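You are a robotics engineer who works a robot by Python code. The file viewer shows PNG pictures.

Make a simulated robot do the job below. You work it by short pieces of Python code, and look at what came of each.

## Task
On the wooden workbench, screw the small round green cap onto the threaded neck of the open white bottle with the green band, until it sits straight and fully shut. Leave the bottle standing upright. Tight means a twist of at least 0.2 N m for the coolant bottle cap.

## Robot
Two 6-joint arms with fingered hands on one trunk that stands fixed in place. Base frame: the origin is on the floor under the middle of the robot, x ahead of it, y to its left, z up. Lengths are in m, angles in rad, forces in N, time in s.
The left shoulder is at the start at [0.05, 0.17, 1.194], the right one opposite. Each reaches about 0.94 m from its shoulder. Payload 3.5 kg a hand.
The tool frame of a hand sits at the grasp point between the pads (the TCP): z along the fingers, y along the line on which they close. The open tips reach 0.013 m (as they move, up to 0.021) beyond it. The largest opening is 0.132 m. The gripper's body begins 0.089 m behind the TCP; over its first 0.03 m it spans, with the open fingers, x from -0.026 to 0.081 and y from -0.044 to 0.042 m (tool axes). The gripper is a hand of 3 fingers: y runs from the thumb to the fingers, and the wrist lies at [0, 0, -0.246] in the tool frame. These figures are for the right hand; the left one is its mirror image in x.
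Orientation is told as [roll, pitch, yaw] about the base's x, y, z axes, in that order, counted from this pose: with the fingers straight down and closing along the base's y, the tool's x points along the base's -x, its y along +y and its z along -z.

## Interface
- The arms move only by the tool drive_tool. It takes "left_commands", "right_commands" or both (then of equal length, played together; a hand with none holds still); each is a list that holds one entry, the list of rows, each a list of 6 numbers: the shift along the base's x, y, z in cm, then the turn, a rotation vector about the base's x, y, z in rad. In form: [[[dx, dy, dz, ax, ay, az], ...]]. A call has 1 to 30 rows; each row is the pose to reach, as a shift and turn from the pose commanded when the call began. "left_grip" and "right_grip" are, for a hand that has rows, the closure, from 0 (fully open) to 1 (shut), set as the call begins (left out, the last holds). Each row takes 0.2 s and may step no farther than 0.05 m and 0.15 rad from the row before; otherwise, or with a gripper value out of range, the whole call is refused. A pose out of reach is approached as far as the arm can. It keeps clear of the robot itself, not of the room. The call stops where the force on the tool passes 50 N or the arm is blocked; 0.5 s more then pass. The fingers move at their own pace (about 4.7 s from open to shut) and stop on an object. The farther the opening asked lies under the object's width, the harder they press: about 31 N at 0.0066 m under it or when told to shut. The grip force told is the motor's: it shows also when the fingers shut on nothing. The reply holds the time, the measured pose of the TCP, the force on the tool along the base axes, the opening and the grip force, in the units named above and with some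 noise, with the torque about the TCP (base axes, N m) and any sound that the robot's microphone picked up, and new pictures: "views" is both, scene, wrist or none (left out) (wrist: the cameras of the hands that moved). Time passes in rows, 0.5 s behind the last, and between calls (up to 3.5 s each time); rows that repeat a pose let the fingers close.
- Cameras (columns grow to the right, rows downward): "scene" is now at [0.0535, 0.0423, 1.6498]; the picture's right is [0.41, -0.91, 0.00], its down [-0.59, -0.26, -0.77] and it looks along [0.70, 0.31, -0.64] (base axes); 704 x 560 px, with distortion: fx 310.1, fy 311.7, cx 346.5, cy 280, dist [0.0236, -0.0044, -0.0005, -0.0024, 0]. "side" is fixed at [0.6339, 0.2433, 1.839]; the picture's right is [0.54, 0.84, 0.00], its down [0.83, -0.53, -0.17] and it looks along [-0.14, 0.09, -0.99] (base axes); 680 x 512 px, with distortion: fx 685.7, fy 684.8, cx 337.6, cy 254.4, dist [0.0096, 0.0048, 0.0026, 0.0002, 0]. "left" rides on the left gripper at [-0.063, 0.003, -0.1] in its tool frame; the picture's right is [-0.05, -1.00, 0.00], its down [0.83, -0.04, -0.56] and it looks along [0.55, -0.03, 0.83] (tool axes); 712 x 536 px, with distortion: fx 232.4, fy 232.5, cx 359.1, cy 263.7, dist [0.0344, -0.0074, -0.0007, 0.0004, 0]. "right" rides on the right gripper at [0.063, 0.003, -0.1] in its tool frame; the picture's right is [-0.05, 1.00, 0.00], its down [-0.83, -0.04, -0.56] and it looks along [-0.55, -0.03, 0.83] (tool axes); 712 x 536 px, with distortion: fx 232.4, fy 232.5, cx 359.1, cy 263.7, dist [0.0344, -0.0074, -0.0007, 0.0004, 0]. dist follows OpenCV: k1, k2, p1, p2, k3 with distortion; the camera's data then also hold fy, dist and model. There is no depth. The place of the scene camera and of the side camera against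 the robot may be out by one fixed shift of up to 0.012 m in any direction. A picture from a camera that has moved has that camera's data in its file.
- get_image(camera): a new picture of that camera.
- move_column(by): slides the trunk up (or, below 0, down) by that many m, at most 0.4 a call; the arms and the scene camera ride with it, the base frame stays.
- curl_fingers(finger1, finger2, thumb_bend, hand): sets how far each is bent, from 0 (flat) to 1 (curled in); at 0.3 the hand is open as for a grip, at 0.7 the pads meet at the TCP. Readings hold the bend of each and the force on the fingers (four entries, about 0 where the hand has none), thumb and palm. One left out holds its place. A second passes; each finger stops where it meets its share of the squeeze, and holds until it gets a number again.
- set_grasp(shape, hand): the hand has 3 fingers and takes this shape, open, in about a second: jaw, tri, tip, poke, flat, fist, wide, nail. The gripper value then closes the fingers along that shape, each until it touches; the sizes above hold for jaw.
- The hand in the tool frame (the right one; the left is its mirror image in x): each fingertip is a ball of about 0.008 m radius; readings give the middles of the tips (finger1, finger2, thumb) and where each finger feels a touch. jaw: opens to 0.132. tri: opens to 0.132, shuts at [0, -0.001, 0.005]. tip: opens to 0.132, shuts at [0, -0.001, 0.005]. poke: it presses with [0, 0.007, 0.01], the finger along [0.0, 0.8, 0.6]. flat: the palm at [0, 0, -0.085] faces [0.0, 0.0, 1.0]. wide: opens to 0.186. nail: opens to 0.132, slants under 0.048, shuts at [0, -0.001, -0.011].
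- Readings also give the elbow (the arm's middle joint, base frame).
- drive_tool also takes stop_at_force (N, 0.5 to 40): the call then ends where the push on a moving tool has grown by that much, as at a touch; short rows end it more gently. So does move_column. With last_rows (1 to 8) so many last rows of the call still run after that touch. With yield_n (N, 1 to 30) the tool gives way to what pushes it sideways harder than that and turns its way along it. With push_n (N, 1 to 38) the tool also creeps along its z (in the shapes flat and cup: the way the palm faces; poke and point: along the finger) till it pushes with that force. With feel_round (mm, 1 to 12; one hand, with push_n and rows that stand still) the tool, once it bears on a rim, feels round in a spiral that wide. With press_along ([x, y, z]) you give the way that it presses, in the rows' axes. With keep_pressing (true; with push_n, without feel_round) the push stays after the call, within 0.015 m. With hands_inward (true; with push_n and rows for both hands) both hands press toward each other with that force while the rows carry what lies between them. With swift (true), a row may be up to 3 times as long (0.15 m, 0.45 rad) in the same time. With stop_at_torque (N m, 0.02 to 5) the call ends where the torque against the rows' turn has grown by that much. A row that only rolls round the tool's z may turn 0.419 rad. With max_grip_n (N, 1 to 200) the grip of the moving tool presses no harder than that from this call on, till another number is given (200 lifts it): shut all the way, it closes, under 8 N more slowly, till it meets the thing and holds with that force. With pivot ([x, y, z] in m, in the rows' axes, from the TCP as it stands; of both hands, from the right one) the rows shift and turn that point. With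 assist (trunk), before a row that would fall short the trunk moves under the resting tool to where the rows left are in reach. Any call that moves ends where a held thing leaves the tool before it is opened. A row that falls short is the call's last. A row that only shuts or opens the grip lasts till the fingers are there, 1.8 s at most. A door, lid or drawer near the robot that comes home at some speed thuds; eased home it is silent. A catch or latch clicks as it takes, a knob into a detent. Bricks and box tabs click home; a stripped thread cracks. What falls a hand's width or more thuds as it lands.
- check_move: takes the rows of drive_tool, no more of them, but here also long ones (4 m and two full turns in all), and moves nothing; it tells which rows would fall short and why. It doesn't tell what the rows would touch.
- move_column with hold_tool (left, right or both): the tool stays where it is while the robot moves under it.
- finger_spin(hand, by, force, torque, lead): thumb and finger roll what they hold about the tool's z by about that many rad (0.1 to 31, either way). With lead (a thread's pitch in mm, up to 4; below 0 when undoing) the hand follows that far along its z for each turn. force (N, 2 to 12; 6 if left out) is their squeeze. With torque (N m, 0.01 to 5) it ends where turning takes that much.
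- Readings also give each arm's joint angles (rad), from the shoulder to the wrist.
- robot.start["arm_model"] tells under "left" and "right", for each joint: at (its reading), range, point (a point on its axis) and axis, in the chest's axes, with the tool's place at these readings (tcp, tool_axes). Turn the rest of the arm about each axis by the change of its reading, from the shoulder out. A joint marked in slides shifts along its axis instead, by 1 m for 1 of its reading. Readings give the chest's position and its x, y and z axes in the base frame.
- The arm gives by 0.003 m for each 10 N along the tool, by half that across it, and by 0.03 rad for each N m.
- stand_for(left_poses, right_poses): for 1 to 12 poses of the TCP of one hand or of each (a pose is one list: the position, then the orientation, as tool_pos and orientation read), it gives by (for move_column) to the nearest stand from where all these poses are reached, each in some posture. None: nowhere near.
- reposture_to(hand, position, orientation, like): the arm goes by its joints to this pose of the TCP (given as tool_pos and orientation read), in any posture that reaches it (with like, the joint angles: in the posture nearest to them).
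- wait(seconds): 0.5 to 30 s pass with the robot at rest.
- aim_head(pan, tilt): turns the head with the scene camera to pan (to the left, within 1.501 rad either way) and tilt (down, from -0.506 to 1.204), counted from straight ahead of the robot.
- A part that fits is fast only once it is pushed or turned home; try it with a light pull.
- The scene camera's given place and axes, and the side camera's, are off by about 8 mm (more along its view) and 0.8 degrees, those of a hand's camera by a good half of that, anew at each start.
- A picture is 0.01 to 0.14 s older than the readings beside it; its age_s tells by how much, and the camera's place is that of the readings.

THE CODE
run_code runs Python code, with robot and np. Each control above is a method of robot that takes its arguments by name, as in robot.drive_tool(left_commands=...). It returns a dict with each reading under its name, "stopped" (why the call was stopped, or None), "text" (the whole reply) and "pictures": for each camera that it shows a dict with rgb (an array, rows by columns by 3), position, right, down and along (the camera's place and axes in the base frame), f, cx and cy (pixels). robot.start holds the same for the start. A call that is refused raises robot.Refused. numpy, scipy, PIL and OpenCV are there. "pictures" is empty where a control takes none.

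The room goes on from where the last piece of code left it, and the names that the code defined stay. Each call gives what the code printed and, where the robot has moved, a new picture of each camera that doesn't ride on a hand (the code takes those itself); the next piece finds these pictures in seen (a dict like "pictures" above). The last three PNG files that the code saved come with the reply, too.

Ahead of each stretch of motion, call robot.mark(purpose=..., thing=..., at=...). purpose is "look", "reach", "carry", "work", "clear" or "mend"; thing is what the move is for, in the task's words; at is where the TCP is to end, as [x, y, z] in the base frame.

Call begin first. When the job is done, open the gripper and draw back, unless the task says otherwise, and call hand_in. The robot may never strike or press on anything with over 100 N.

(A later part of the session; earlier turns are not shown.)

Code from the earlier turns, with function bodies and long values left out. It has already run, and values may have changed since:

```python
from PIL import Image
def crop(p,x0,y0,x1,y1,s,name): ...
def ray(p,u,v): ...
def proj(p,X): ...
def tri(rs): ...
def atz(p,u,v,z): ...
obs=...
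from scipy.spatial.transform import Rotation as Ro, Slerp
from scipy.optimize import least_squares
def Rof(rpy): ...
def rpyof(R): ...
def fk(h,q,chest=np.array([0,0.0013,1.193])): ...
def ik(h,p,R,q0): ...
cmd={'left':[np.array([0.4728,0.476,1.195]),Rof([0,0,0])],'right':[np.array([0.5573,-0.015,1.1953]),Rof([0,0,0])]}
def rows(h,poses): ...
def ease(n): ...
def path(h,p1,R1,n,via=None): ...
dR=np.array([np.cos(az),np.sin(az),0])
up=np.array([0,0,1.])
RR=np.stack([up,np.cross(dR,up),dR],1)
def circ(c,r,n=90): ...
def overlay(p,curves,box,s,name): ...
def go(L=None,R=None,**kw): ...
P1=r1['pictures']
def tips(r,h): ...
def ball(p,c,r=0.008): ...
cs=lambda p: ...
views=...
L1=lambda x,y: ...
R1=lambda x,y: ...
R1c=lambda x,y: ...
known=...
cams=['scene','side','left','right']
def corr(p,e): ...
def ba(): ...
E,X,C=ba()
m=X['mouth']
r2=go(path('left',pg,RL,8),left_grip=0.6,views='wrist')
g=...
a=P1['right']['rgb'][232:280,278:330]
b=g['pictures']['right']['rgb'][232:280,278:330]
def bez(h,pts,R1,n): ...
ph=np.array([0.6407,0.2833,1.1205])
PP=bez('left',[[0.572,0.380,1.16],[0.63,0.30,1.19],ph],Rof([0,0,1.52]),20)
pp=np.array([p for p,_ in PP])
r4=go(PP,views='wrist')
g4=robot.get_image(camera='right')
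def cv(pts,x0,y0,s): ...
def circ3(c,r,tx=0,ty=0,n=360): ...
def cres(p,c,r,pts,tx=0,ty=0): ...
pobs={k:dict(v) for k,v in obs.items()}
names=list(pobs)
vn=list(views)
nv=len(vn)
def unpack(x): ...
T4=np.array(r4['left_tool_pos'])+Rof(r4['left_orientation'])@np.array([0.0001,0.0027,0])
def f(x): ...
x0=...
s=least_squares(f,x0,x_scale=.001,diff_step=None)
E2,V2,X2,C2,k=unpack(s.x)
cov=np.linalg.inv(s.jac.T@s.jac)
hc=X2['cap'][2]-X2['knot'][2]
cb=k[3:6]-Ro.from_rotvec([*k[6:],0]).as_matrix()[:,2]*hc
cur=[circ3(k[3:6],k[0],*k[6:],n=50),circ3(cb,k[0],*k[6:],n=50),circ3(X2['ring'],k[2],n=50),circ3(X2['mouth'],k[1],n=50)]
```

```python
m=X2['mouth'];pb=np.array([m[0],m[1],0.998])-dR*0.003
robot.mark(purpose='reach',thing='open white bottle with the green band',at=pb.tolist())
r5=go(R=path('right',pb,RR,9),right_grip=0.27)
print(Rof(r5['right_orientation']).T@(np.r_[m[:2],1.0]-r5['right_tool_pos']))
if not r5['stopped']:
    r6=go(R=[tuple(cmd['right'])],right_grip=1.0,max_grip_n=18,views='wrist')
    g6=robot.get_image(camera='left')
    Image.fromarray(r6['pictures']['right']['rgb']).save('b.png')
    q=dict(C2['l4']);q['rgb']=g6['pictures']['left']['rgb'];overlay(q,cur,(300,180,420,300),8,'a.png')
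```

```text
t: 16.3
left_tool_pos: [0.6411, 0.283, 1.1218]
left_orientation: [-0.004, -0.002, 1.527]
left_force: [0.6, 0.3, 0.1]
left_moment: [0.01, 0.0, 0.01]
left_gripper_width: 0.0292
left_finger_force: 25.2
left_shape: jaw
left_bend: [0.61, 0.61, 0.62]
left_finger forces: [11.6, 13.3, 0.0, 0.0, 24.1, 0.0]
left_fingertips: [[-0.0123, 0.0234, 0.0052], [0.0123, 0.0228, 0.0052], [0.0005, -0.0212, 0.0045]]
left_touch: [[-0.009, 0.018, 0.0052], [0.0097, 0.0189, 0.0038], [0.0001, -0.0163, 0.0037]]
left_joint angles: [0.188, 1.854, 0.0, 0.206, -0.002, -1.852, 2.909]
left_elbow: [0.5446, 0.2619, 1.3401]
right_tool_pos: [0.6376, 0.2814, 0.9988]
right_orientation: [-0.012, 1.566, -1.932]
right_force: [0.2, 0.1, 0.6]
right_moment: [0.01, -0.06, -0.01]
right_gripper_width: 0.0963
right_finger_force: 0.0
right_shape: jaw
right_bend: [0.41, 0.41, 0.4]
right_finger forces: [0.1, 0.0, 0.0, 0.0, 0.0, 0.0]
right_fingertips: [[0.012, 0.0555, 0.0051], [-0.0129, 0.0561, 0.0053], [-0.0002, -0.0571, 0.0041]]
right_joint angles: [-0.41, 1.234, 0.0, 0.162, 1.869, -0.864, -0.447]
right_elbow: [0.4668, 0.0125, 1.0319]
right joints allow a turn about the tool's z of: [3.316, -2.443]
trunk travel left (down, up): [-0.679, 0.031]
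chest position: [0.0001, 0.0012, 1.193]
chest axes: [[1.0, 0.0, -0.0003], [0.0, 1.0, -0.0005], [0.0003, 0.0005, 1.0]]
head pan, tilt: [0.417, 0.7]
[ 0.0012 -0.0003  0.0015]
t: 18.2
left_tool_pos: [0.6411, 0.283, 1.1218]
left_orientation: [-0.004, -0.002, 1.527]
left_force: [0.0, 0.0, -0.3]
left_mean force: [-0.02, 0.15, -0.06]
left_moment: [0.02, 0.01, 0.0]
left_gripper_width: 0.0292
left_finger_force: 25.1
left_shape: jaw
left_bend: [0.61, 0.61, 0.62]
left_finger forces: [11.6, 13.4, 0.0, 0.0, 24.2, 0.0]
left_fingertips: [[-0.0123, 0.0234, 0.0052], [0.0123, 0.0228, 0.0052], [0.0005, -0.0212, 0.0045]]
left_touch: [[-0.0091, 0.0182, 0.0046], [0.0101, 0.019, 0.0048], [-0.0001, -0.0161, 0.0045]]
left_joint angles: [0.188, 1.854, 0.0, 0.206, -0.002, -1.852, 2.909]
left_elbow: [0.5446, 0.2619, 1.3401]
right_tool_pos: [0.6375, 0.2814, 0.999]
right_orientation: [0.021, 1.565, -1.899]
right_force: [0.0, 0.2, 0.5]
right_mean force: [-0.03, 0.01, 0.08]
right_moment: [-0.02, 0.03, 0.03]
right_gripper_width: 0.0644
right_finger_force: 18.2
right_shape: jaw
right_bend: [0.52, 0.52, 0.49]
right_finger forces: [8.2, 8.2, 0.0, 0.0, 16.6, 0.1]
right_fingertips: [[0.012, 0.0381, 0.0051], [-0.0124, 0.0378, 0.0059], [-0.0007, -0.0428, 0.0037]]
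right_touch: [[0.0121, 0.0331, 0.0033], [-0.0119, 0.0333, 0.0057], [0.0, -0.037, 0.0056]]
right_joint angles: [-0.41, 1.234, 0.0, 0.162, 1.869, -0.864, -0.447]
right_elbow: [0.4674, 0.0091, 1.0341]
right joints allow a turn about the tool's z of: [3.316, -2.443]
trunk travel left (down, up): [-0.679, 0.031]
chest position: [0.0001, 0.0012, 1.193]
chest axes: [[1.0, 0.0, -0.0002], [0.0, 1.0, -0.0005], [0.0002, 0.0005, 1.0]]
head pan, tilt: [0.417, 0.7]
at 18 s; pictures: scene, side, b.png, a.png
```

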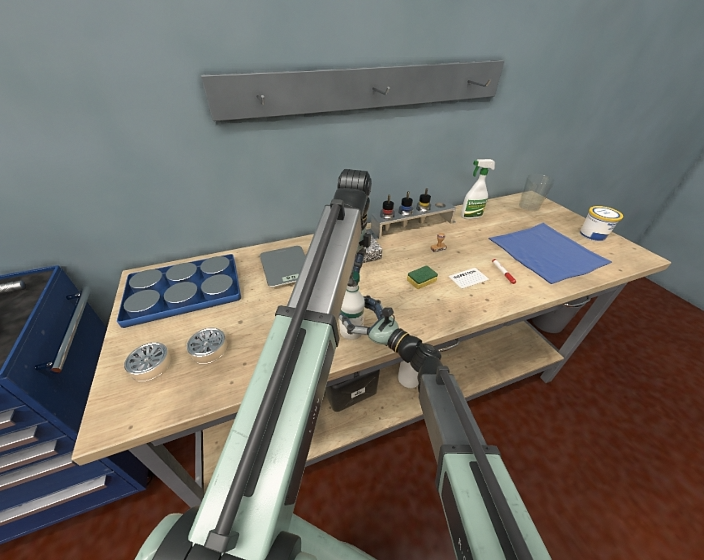

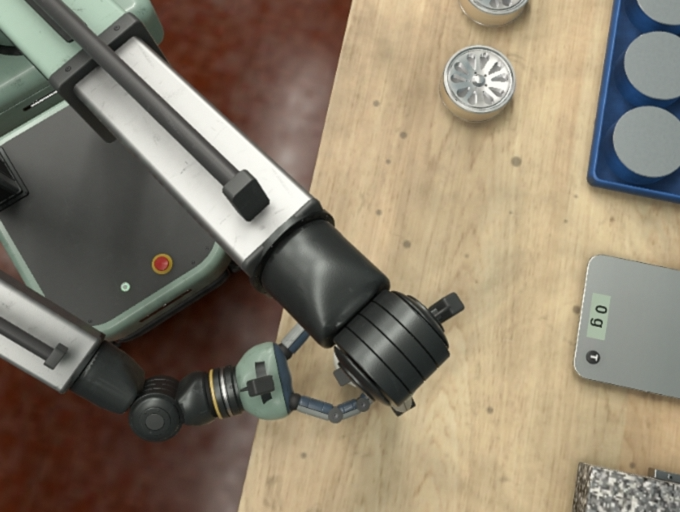

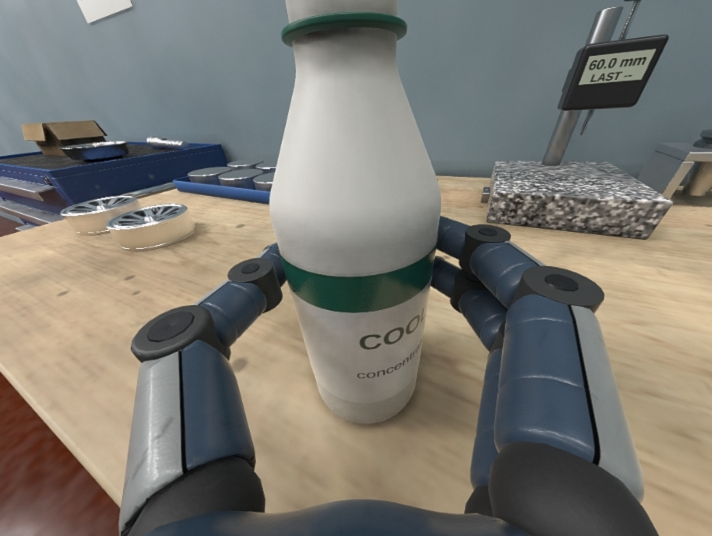

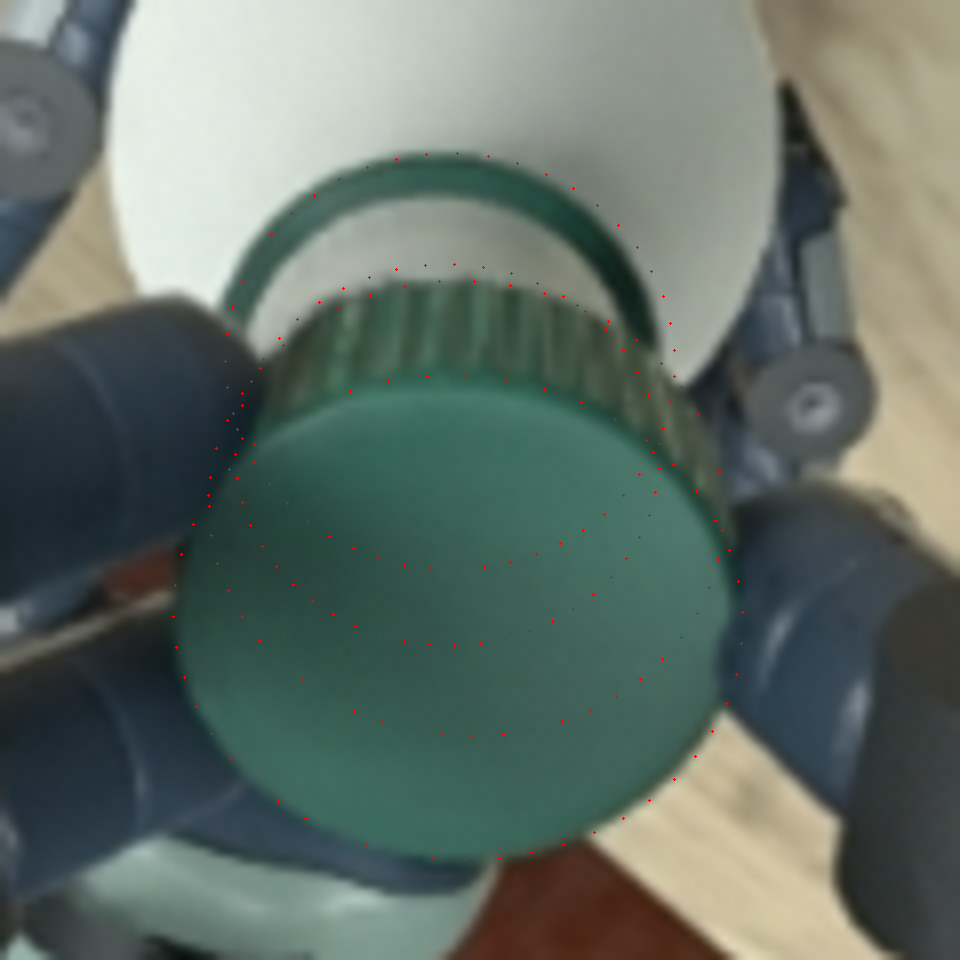

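```python
p0,Q0=cmd['left'];Q1=Ro.from_rotvec([0.003,0.028,0]).as_matrix()@Q0
d=np.array([-0.0018,0.0003,0])
PP=[(p0+d*0.6+[0,0,-0.002],Ro.from_rotvec([0.002,0.017,0]).as_matrix()@Q0)]+[(p0+d+[0,0,-z],Q1) for z in np.arange(0.004,0.0226,0.0015)]
robot.mark(purpose='carry',thing='small round green cap',at=[0.6393,0.2832,1.103])
r7=go(PP,stop_at_force=4,views='wrist')
g7=robot.get_image(camera='right')
crop(r7['pictures']['left'],300,180,420,300,8,'a.png');crop(g7['pictures']['right'],250,0,450,100,5,'b.png')
```

```text
t: 21.8
left_tool_pos: [0.639, 0.2835, 1.1028]
left_orientation: [0.025, 0.002, 1.526]
left_force: [-0.6, -0.7, 1.2]
left_moment: [-0.01, -0.09, -0.02]
left_gripper_width: 0.029
left_finger_force: 25.1
left_shape: jaw
left_bend: [0.62, 0.61, 0.62]
left_finger forces: [12.1, 13.3, 0.0, 0.0, 23.7, 0.0]
left_fingertips: [[-0.012, 0.0225, 0.0036], [0.0123, 0.0228, 0.0052], [-0.0002, -0.0217, 0.0041]]
left_touch: [[-0.0091, 0.0177, 0.0041], [0.0109, 0.0186, 0.0035], [-0.0001, -0.017, 0.0047]]
left_joint angles: [0.188, 1.822, 0.0, 0.206, -0.005, -1.847, 2.908]
left_elbow: [0.5511, 0.2618, 1.3256]
right_tool_pos: [0.6375, 0.2816, 0.9991]
right_orientation: [-0.318, 1.567, -2.235]
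right_force: [0.4, 0.7, 0.9]
right_moment: [0.01, 0.05, 0.01]
right_gripper_width: 0.064
right_finger_force: 17.6
right_shape: jaw
right_bend: [0.52, 0.52, 0.5]
right_finger forces: [9.3, 8.9, 0.1, 0.0, 17.6, 0.0]
right_fingertips: [[0.012, 0.0381, 0.0051], [-0.0115, 0.0381, 0.0054], [-0.0007, -0.0428, 0.0037]]
right_touch: [[0.0121, 0.0328, 0.004], [-0.0106, 0.0333, 0.0056], [0.0004, -0.0358, 0.004]]
right_joint angles: [-0.41, 1.234, 0.0, 0.162, 1.869, -0.864, -0.443]
right_elbow: [0.4674, 0.0091, 1.0341]
left joints allow a turn about the tool's z of: [5.76, 0.0]
trunk travel left (down, up): [-0.679, 0.031]
chest position: [-0.0, 0.0012, 1.1929]
chest axes: [[1.0, 0.0, -0.0002], [0.0, 1.0, -0.0004], [0.0002, 0.0004, 1.0]]
head pan, tilt: [0.417, 0.7]
stopped in row 14 (left hand): the force on the tool changed by as much as was asked; the commanded pose now lies on the row's line, as far along as the tool got
at 22 s; pictures: scene, side, a.png, b.png
```

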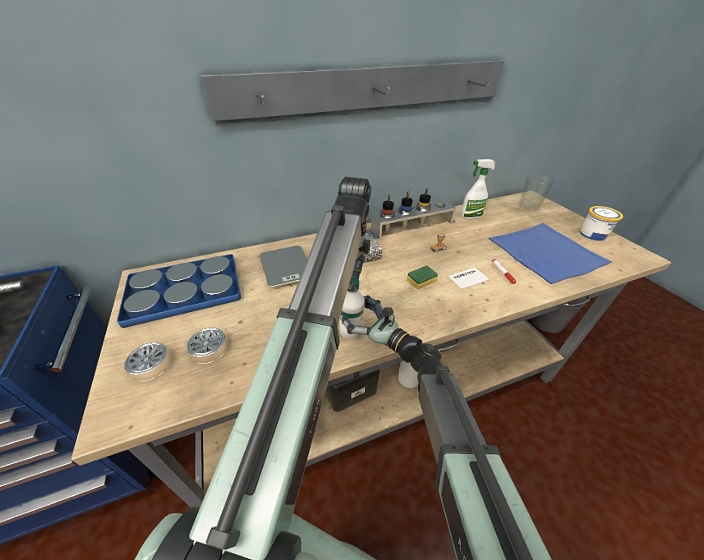

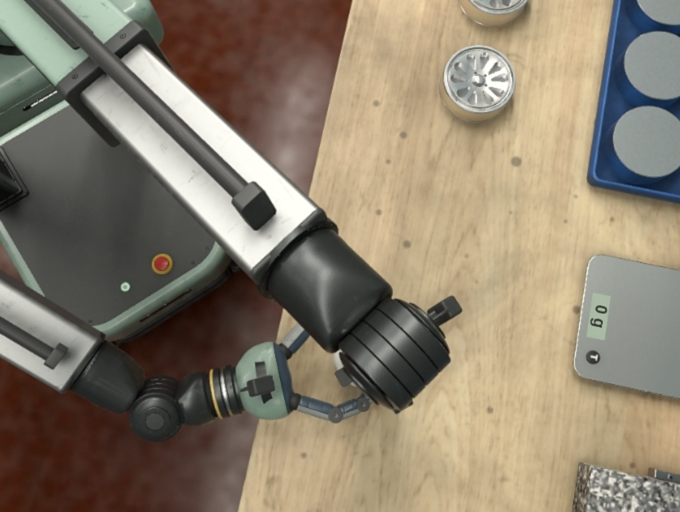

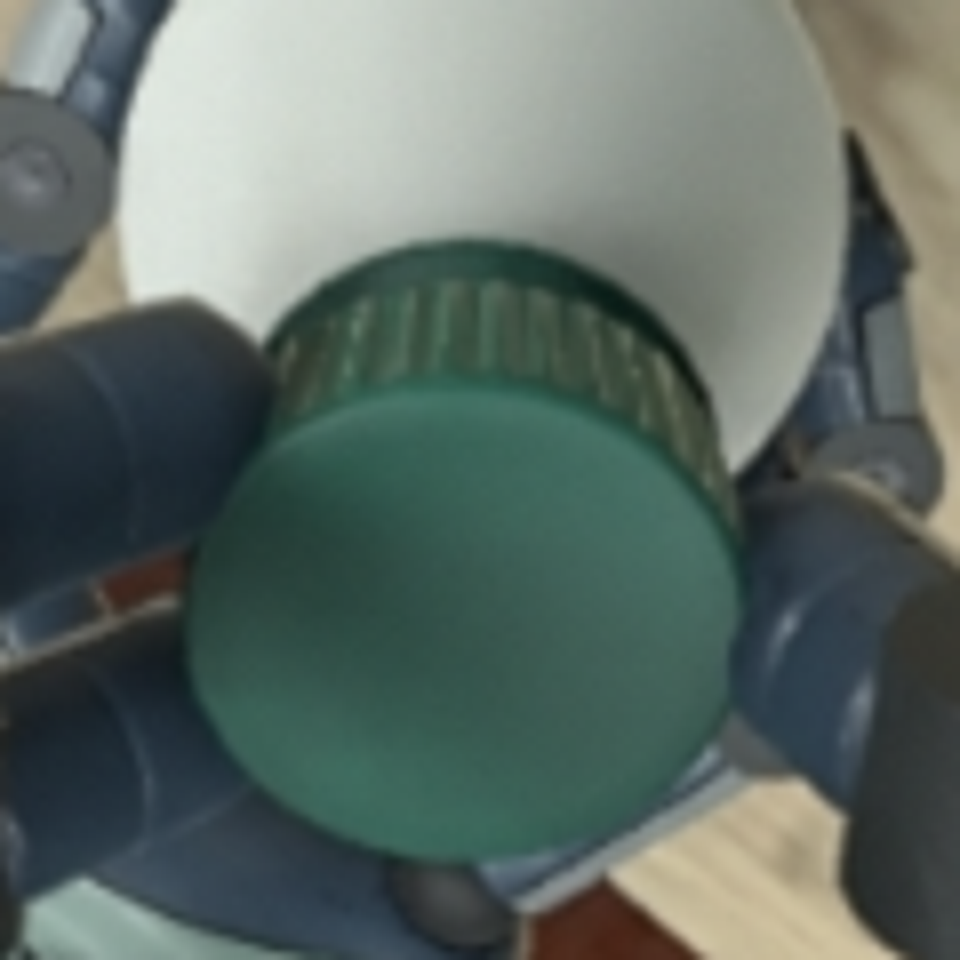

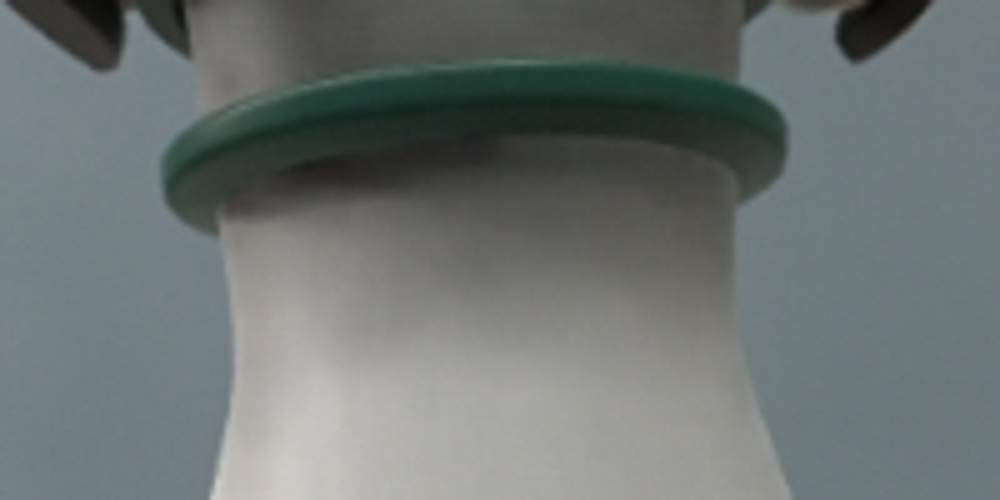

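```python
def brief(r):
    for k_ in r:
        if k_ not in('text','pictures') and any(s in k_ for s in('stopped','tool_pos','left_orientation','force','moment','width','touch','sound','allow','left_joint')):print(k_,r[k_])
def turn(r,angs,tq,push=5):
    piv=Rof(r['left_orientation'])@np.array([0.0002,0.0019,0.005])
    return robot.drive_tool(left_commands=[[[0,0,0,0,0,-float(a)] for a in angs]],pivot=piv.tolist(),push_n=push,stop_at_torque=tq,views='wrist')
robot.mark(purpose='work',thing='small round green cap',at=[0.637,0.2835,1.100])
r8=turn(r7,0.148*np.arange(1,31),0.25)
print(r8['text'])
g8=robot.get_image(camera='right')
crop(r8['pictures']['left'],300,180,420,300,8,'a.png');crop(g8['pictures']['right'],250,0,450,100,5,'b.png');Image.fromarray(g8['pictures']['right']['rgb']).save('c.png')
```

```text
t: 28.4
left_tool_pos: [0.6363, 0.2855, 1.0997]
left_orientation: [0.024, -0.001, -2.913]
left_force: [-0.5, -0.2, 5.4]
left_moment: [0.09, 0.02, 0.15]
left_gripper_width: 0.029
left_finger_force: 25.2
left_shape: jaw
left_bend: [0.62, 0.61, 0.62]
left_finger forces: [12.1, 13.2, 0.0, 0.0, 23.7, 0.0]
left_fingertips: [[-0.012, 0.0225, 0.0036], [0.0123, 0.0228, 0.0052], [-0.0002, -0.0217, 0.0041]]
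left_touch: [[-0.0098, 0.0174, 0.0043], [0.0089, 0.018, 0.0038], [0.0003, -0.0163, 0.0036]]
left_joint angles: [0.204, 1.82, 0.0, 0.197, 0.024, -1.822, -1.539]
left_elbow: [0.5418, 0.2698, 1.3236]
right_tool_pos: [0.6376, 0.2817, 0.999]
right_orientation: [0.062, 1.564, -1.86]
right_force: [0.3, 0.9, -0.2]
right_moment: [-0.01, 0.02, -0.17]
right_gripper_width: 0.0639
right_finger_force: 17.8
right_shape: jaw
right_bend: [0.52, 0.52, 0.5]
right_finger forces: [8.9, 8.8, 0.0, 0.2, 17.3, 0.0]
right_fingertips: [[0.012, 0.0381, 0.0051], [-0.0115, 0.0381, 0.0054], [-0.0007, -0.0428, 0.0037]]
right_touch: [[0.0122, 0.0332, 0.0038], [-0.0116, 0.0331, 0.0042], [-0.0003, -0.0361, 0.006]]
right_joint angles: [-0.412, 1.234, 0.0, 0.161, 1.873, -0.859, -0.449]
right_elbow: [0.4665, 0.0131, 1.0342]
left joints allow a turn about the tool's z of: [1.396, -4.538]
trunk travel left (down, up): [-0.679, 0.031]
chest position: [-0.0001, 0.0011, 1.193]
chest axes: [[1.0, 0.0, 0.0], [0.0, 1.0, -0.0003], [0.0, 0.0003, 1.0]]
head pan, tilt: [0.417, 0.7]
at 28 s; pictures: scene, side, a.png, b.png, c.png
```

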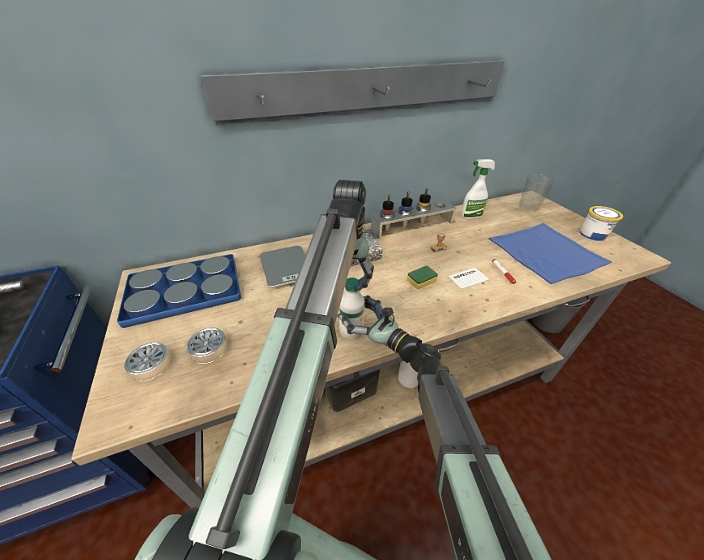

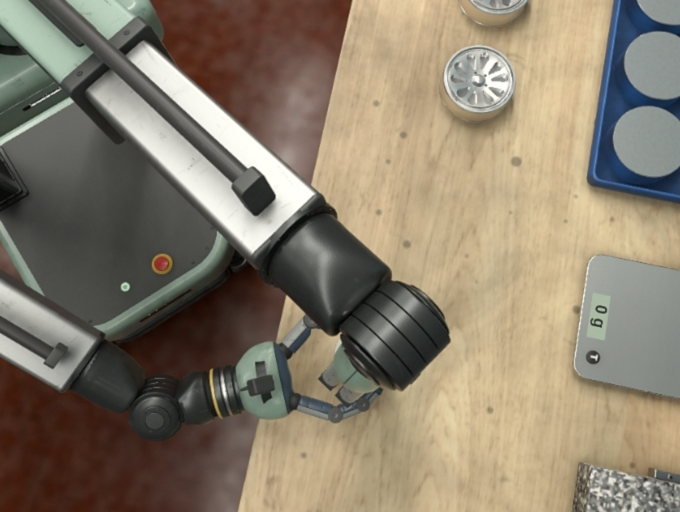

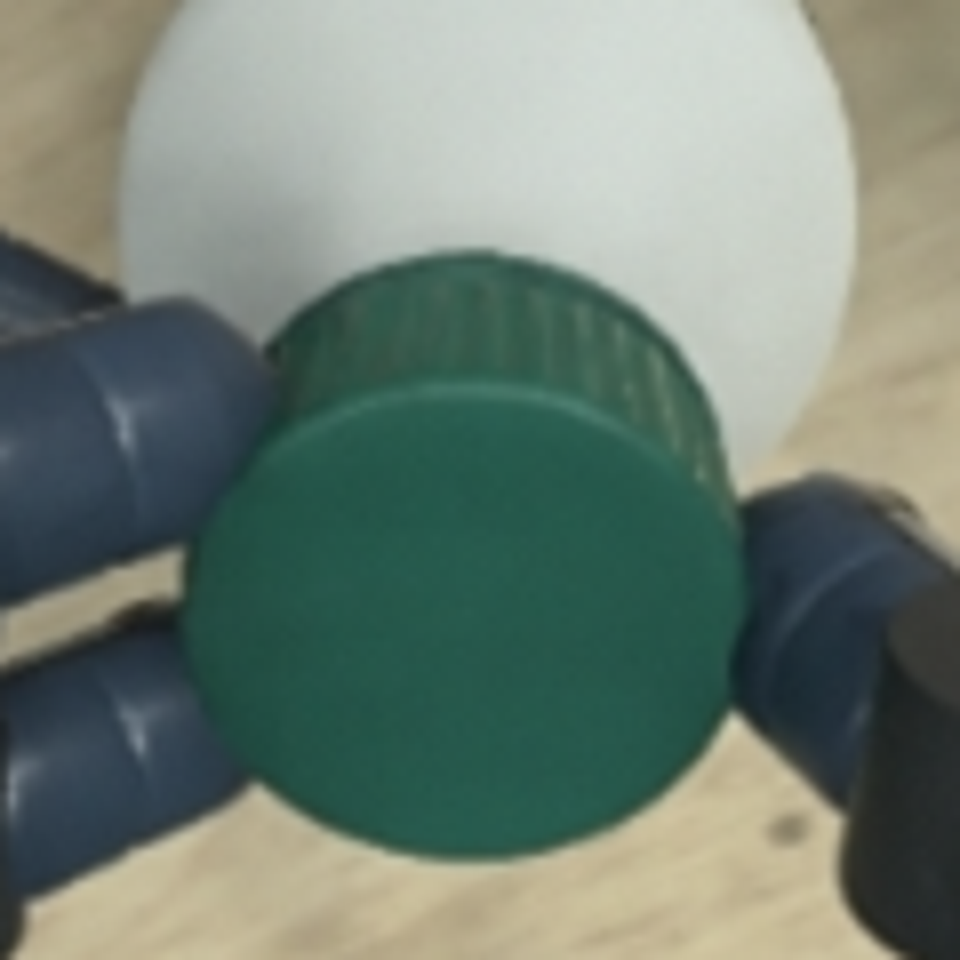

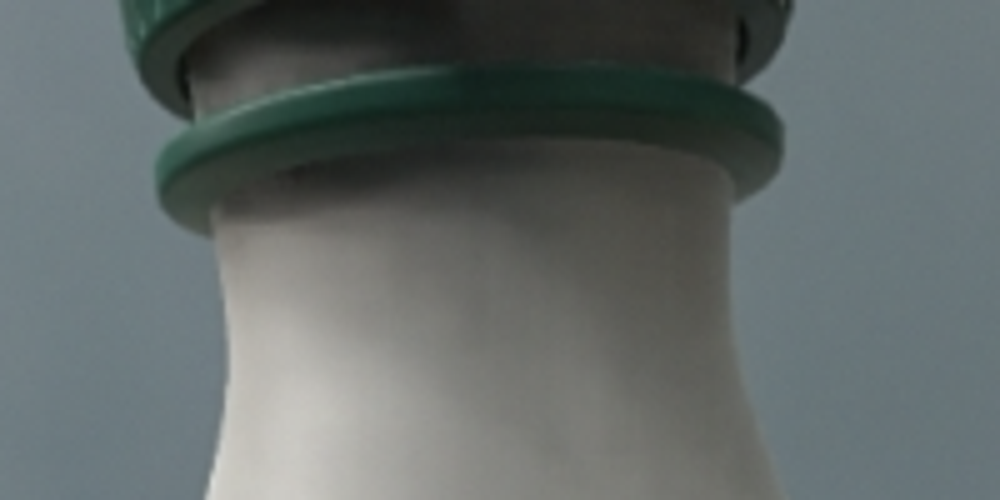

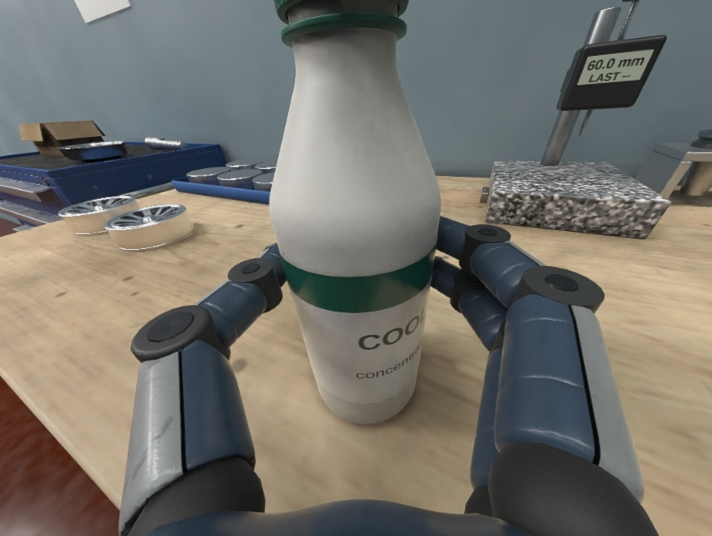

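```python
robot.mark(purpose='work',thing='small round green cap',at=[0.637,0.2855,1.099])
r9=turn(r8,0.03*np.arange(1,31),0.18)
print(r9['text'])
g9=robot.get_image(camera='right');print(g9.get('left_moment'),g9.get('right_moment'))
crop(r9['pictures']['left'],300,180,420,300,8,'a.png');crop(g9['pictures']['right'],250,0,450,100,5,'b.png');Image.fromarray(g9['pictures']['right']['rgb']).save('c.png')
```

```text
t: 32.4
left_tool_pos: [0.6364, 0.2854, 1.0998]
left_orientation: [0.021, -0.003, 3.104]
left_force: [-0.8, -0.8, 1.1]
left_moment: [0.03, 0.01, 0.24]
left_gripper_width: 0.0288
left_finger_force: 25.1
left_shape: jaw
left_bend: [0.62, 0.62, 0.62]
left_finger forces: [11.2, 13.7, 0.1, 0.0, 23.6, 0.0]
left_fingertips: [[-0.0119, 0.0218, 0.0051], [0.0116, 0.022, 0.0052], [-0.0002, -0.0217, 0.0041]]
left_touch: [[-0.0086, 0.0173, 0.0042], [0.0092, 0.0179, 0.0036], [-0.0002, -0.0156, 0.0042]]
left_joint angles: [0.202, 1.82, 0.0, 0.199, 0.021, -1.829, -1.806]
left_elbow: [0.5414, 0.2717, 1.3227]
right_tool_pos: [0.637, 0.2826, 0.9999]
right_orientation: [-0.013, 1.567, -1.947]
right_force: [-0.3, 0.0, 0.5]
right_moment: [-0.03, 0.01, -0.28]
right_gripper_width: 0.0633
right_finger_force: 17.9
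right_shape: jaw
right_bend: [0.52, 0.52, 0.49]
right_finger forces: [8.9, 8.9, 0.0, 0.0, 18.2, 0.0]
right_fingertips: [[0.012, 0.0381, 0.0051], [-0.0115, 0.0381, 0.0054], [0.0004, -0.0445, 0.004]]
right_touch: [[0.0121, 0.0323, 0.0044], [-0.012, 0.0322, 0.0045], [-0.0004, -0.0375, 0.0052]]
right_joint angles: [-0.417, 1.232, 0.0, 0.159, 1.883, -0.84, -0.456]
right_elbow: [0.4621, 0.0109, 1.034]
left joints allow a turn about the tool's z of: [1.047, -4.712]
trunk travel left (down, up): [-0.679, 0.031]
chest position: [-0.0, 0.0012, 1.1929]
chest axes: [[1.0, 0.0, -0.0002], [0.0, 1.0, -0.0004], [0.0002, 0.0004, 1.0]]
head pan, tilt: [0.417, 0.7]
stopped in row 10 (left hand): the torque grew by the amount asked; the commanded pose is now the measured one
None None
at 32 s; pictures: scene, side, a.png, b.png, c.png
```

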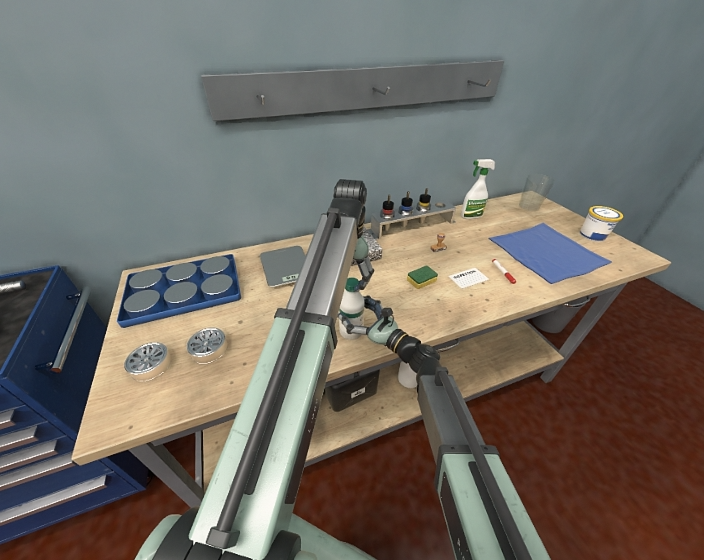

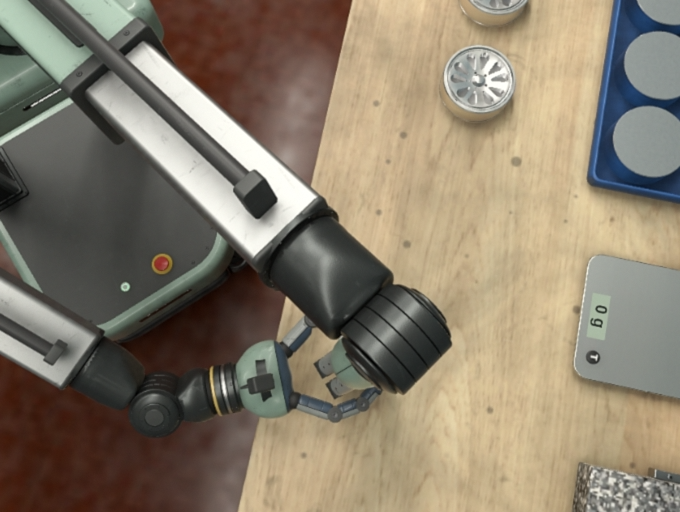

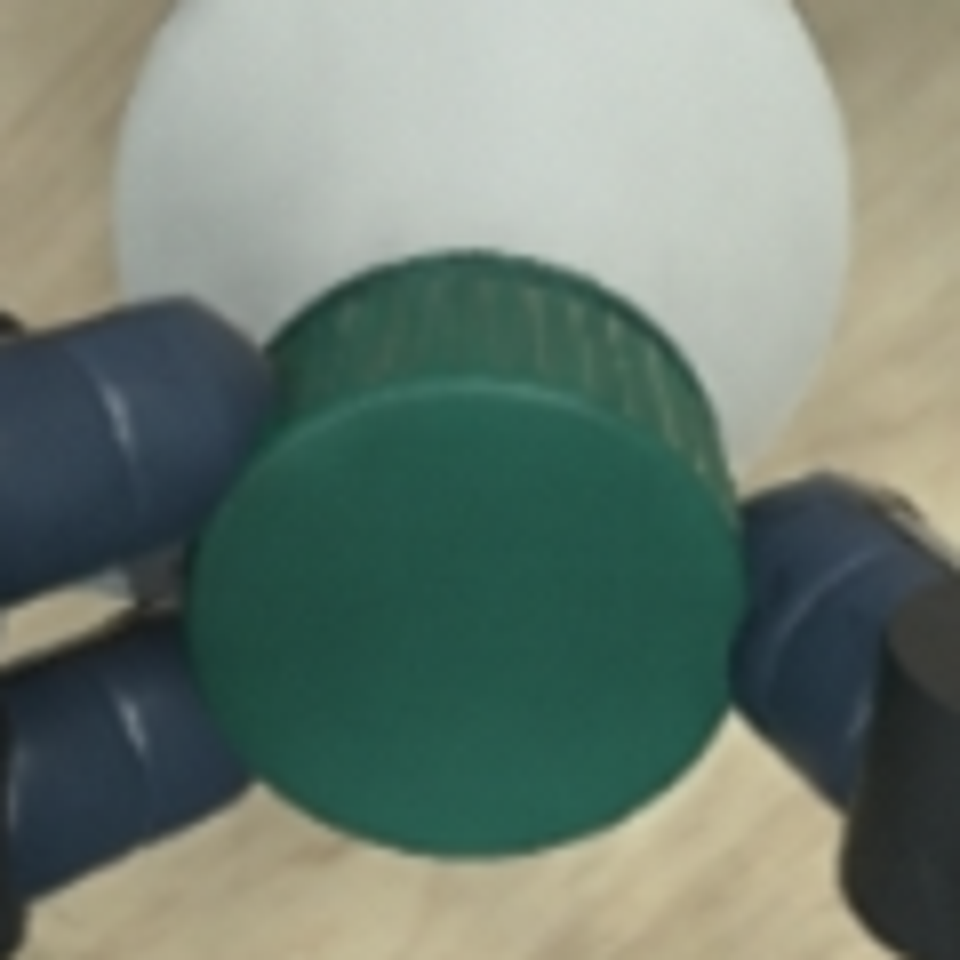

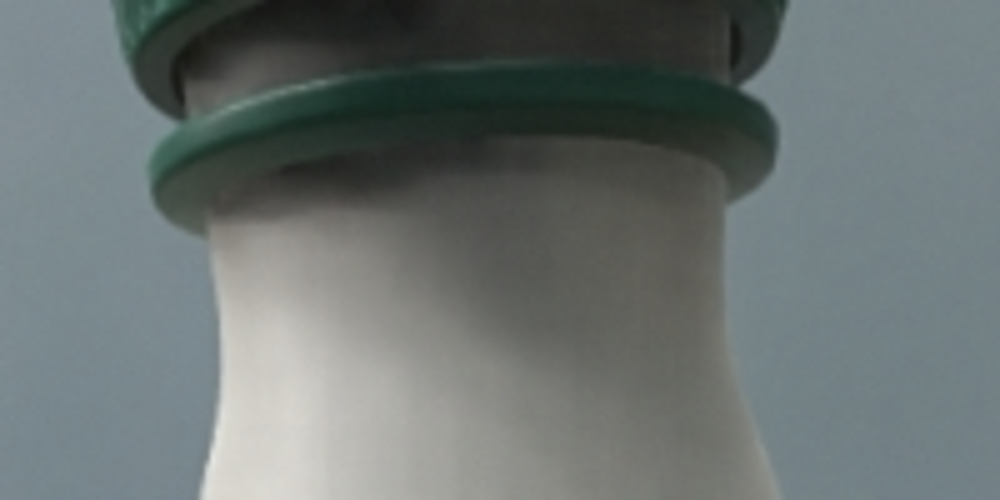

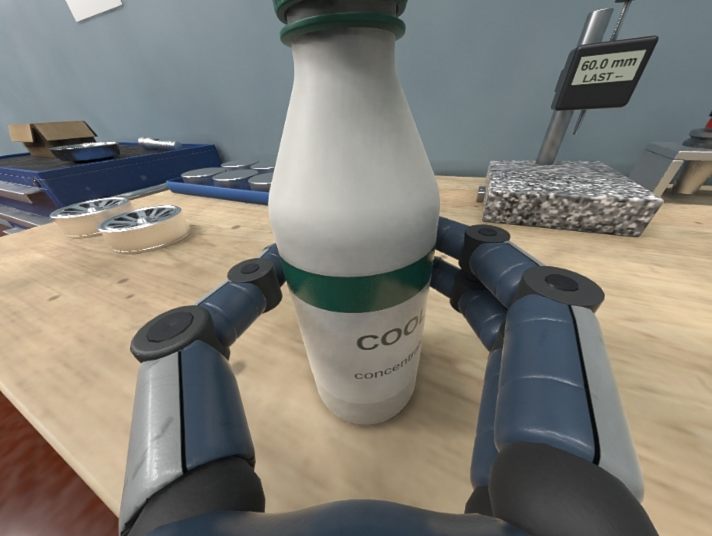

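```python
robot.mark(purpose='work',thing='small round green cap',at=[0.637,0.2855,1.099])
r10=turn(r9,0.025*np.arange(1,17),0.15)
print(r10['text'])
g10=robot.get_image(camera='right')
crop(r10['pictures']['left'],300,180,420,300,8,'a.png');Image.fromarray(g10['pictures']['right']['rgb']).save('c.png')
```

```text
t: 35.3
left_tool_pos: [0.6368, 0.2856, 1.0997]
left_orientation: [0.021, 0.0, 2.96]
left_force: [-0.5, 0.4, 0.7]
left_moment: [0.03, -0.01, 0.31]
left_gripper_width: 0.0287
left_finger_force: 25.2
left_shape: jaw
left_bend: [0.62, 0.62, 0.62]
left_finger forces: [11.0, 14.2, 0.0, 0.1, 24.0, 0.1]
left_fingertips: [[-0.0119, 0.0218, 0.0051], [0.0116, 0.022, 0.0052], [-0.0002, -0.0217, 0.0041]]
left_touch: [[-0.0102, 0.0179, 0.0043], [0.0085, 0.0173, 0.0039], [0.0005, -0.0157, 0.0033]]
left_joint angles: [0.202, 1.82, 0.0, 0.199, 0.019, -1.827, -1.95]
left_elbow: [0.542, 0.2695, 1.3234]
right_tool_pos: [0.6371, 0.2828, 1.0]
right_orientation: [-0.152, 1.566, -2.102]
right_force: [-1.1, 0.4, -0.4]
right_moment: [0.0, 0.02, -0.36]
right_gripper_width: 0.0632
right_finger_force: 18.1
right_shape: jaw
right_bend: [0.52, 0.52, 0.49]
right_finger forces: [9.1, 9.0, 0.1, 0.0, 18.3, 0.0]
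right_fingertips: [[0.012, 0.0381, 0.0051], [-0.0115, 0.0381, 0.0054], [0.0004, -0.0445, 0.004]]
right_touch: [[0.0124, 0.0318, 0.0041], [-0.0128, 0.0315, 0.0034], [0.0, -0.0378, 0.0051]]
right_joint angles: [-0.421, 1.232, 0.0, 0.157, 1.894, -0.826, -0.463]
right_elbow: [0.461, 0.015, 1.0358]
left joints allow a turn about the tool's z of: [1.047, -4.887]
trunk travel left (down, up): [-0.679, 0.031]
chest position: [-0.0, 0.0012, 1.1929]
chest axes: [[1.0, 0.0, -0.0002], [0.0, 1.0, -0.0004], [0.0002, 0.0004, 1.0]]
head pan, tilt: [0.417, 0.7]
stopped in row 9 (left hand): the torque grew by the amount asked; the commanded pose is now the measured one
at 35 s; pictures: scene, side, a.png, c.png
```

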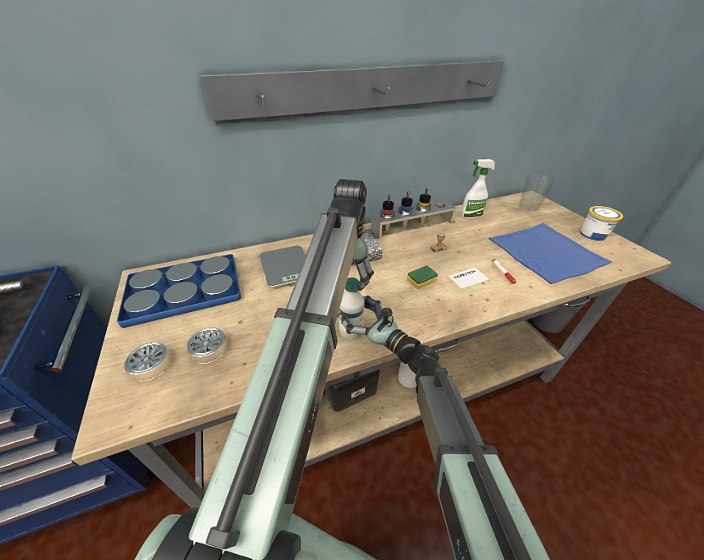

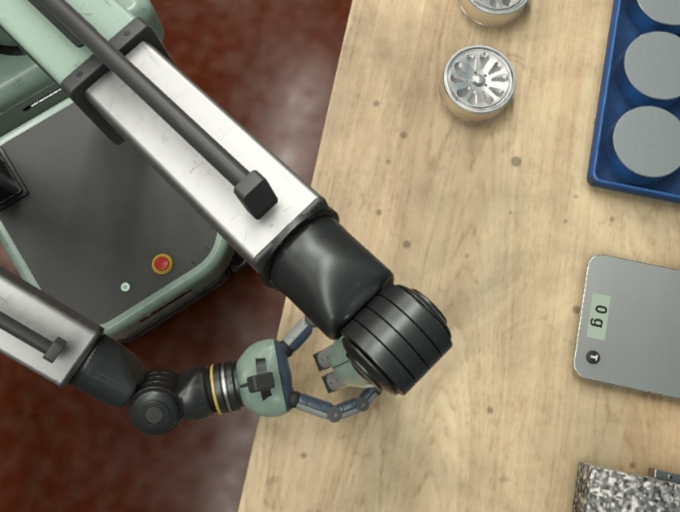

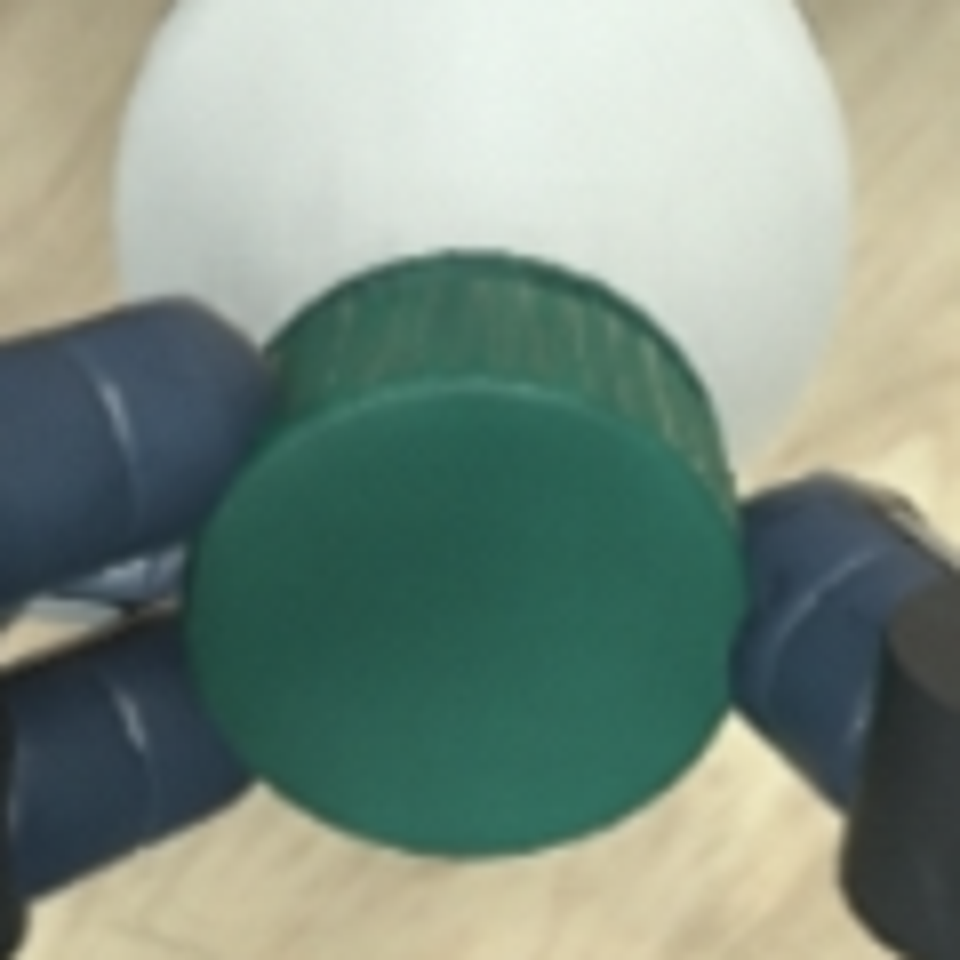

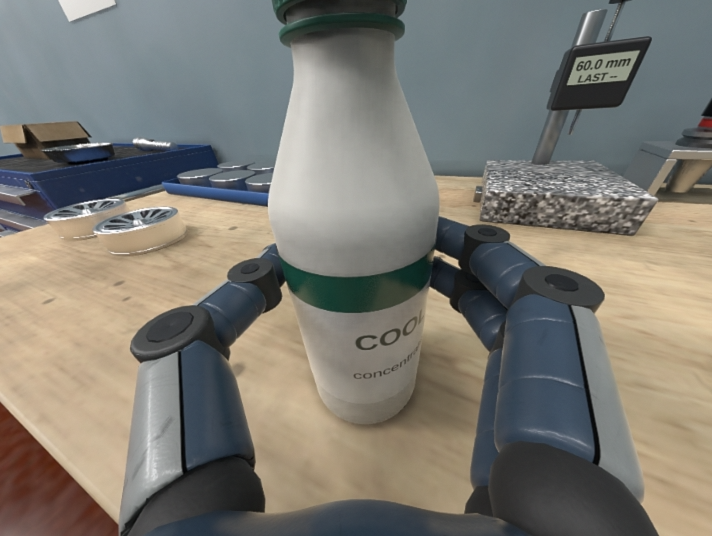

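```python
for h in('left','right'):cmd[h]=[np.array(r10[h+'_tool_pos']),Rof(r10[h+'_orientation'])]
pe=np.array([0.575,0.37,1.18]);pre=cmd['right'][0]-cmd['right'][1][:,2]*0.14+up*0.015
robot.mark(purpose='clear',thing='small round green cap',at=pe.tolist())
r11=robot.drive_tool(left_commands=[[[0]*6]],left_grip=0.5);print(r11['left_gripper_width'],r11['right_moment'],r11['stopped'])
if r11['left_gripper_width']>0.055:
    robot.mark(purpose='clear',thing='white bottle with the green band',at=pre.tolist())
    LL=path('left',pe,cmd['left'][1],16,via=cmd['left'][0]+[0,0,0.08])
    RRr=[tuple(cmd['right'])]*6+path('right',pre,cmd['right'][1],10)
    r12=go(LL,RRr,right_grip=0.1,views='wrist')
    Image.fromarray(r12['pictures']['right']['rgb']).save('a.png');crop(r12['pictures']['right'],300,40,420,140,8,'b.png')
```

```text
0.0663 [-0.02, 0.0, -0.03] None
t: 40.0
left_tool_pos: [0.5747, 0.3702, 1.1787]
left_orientation: [0.023, 0.003, 2.95]
left_force: [0.6, 0.5, 0.0]
left_moment: [0.0, 0.03, 0.01]
left_gripper_width: 0.0654
left_finger_force: 0.0
left_shape: jaw
left_bend: [0.5, 0.5, 0.5]
left_finger forces: [0.0, 0.1, 0.1, 0.0, 0.0, 0.1]
left_fingertips: [[-0.0116, 0.0412, 0.0055], [0.0115, 0.0407, 0.005], [-0.0009, -0.0416, 0.0049]]
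left_joint angles: [0.372, 1.962, 0.0, 0.19, 0.021, -1.972, -2.126]
left_elbow: [0.4903, 0.3406, 1.3866]
right_tool_pos: [0.5857, 0.1531, 1.0157]
right_orientation: [0.024, 1.565, -1.917]
right_force: [0.7, 0.1, 0.7]
right_moment: [0.0, -0.01, -0.03]
right_gripper_width: 0.1188
right_finger_force: 0.1
right_shape: jaw
right_bend: [0.34, 0.34, 0.34]
right_finger forces: [0.0, 0.0, 0.1, 0.1, 0.0, 0.1]
right_fingertips: [[0.0122, 0.0664, 0.0048], [-0.0119, 0.0665, 0.0063], [0.0004, -0.069, 0.0034]]
right_joint angles: [-0.202, 1.203, 0.0, 0.068, 1.792, -1.04, -0.428]
right_elbow: [0.4061, -0.0967, 1.0518]
left joints allow a turn about the tool's z of: [0.873, -5.061]
right joints allow a turn about the tool's z of: [3.316, -2.443]
trunk travel left (down, up): [-0.679, 0.031]
chest position: [-0.0001, 0.0012, 1.193]
chest axes: [[1.0, 0.0, -0.0001], [0.0, 1.0, -0.0004], [0.0001, 0.0004, 1.0]]
head pan, tilt: [0.417, 0.7]
at 40 s; pictures: scene, side, a.png, b.png
```

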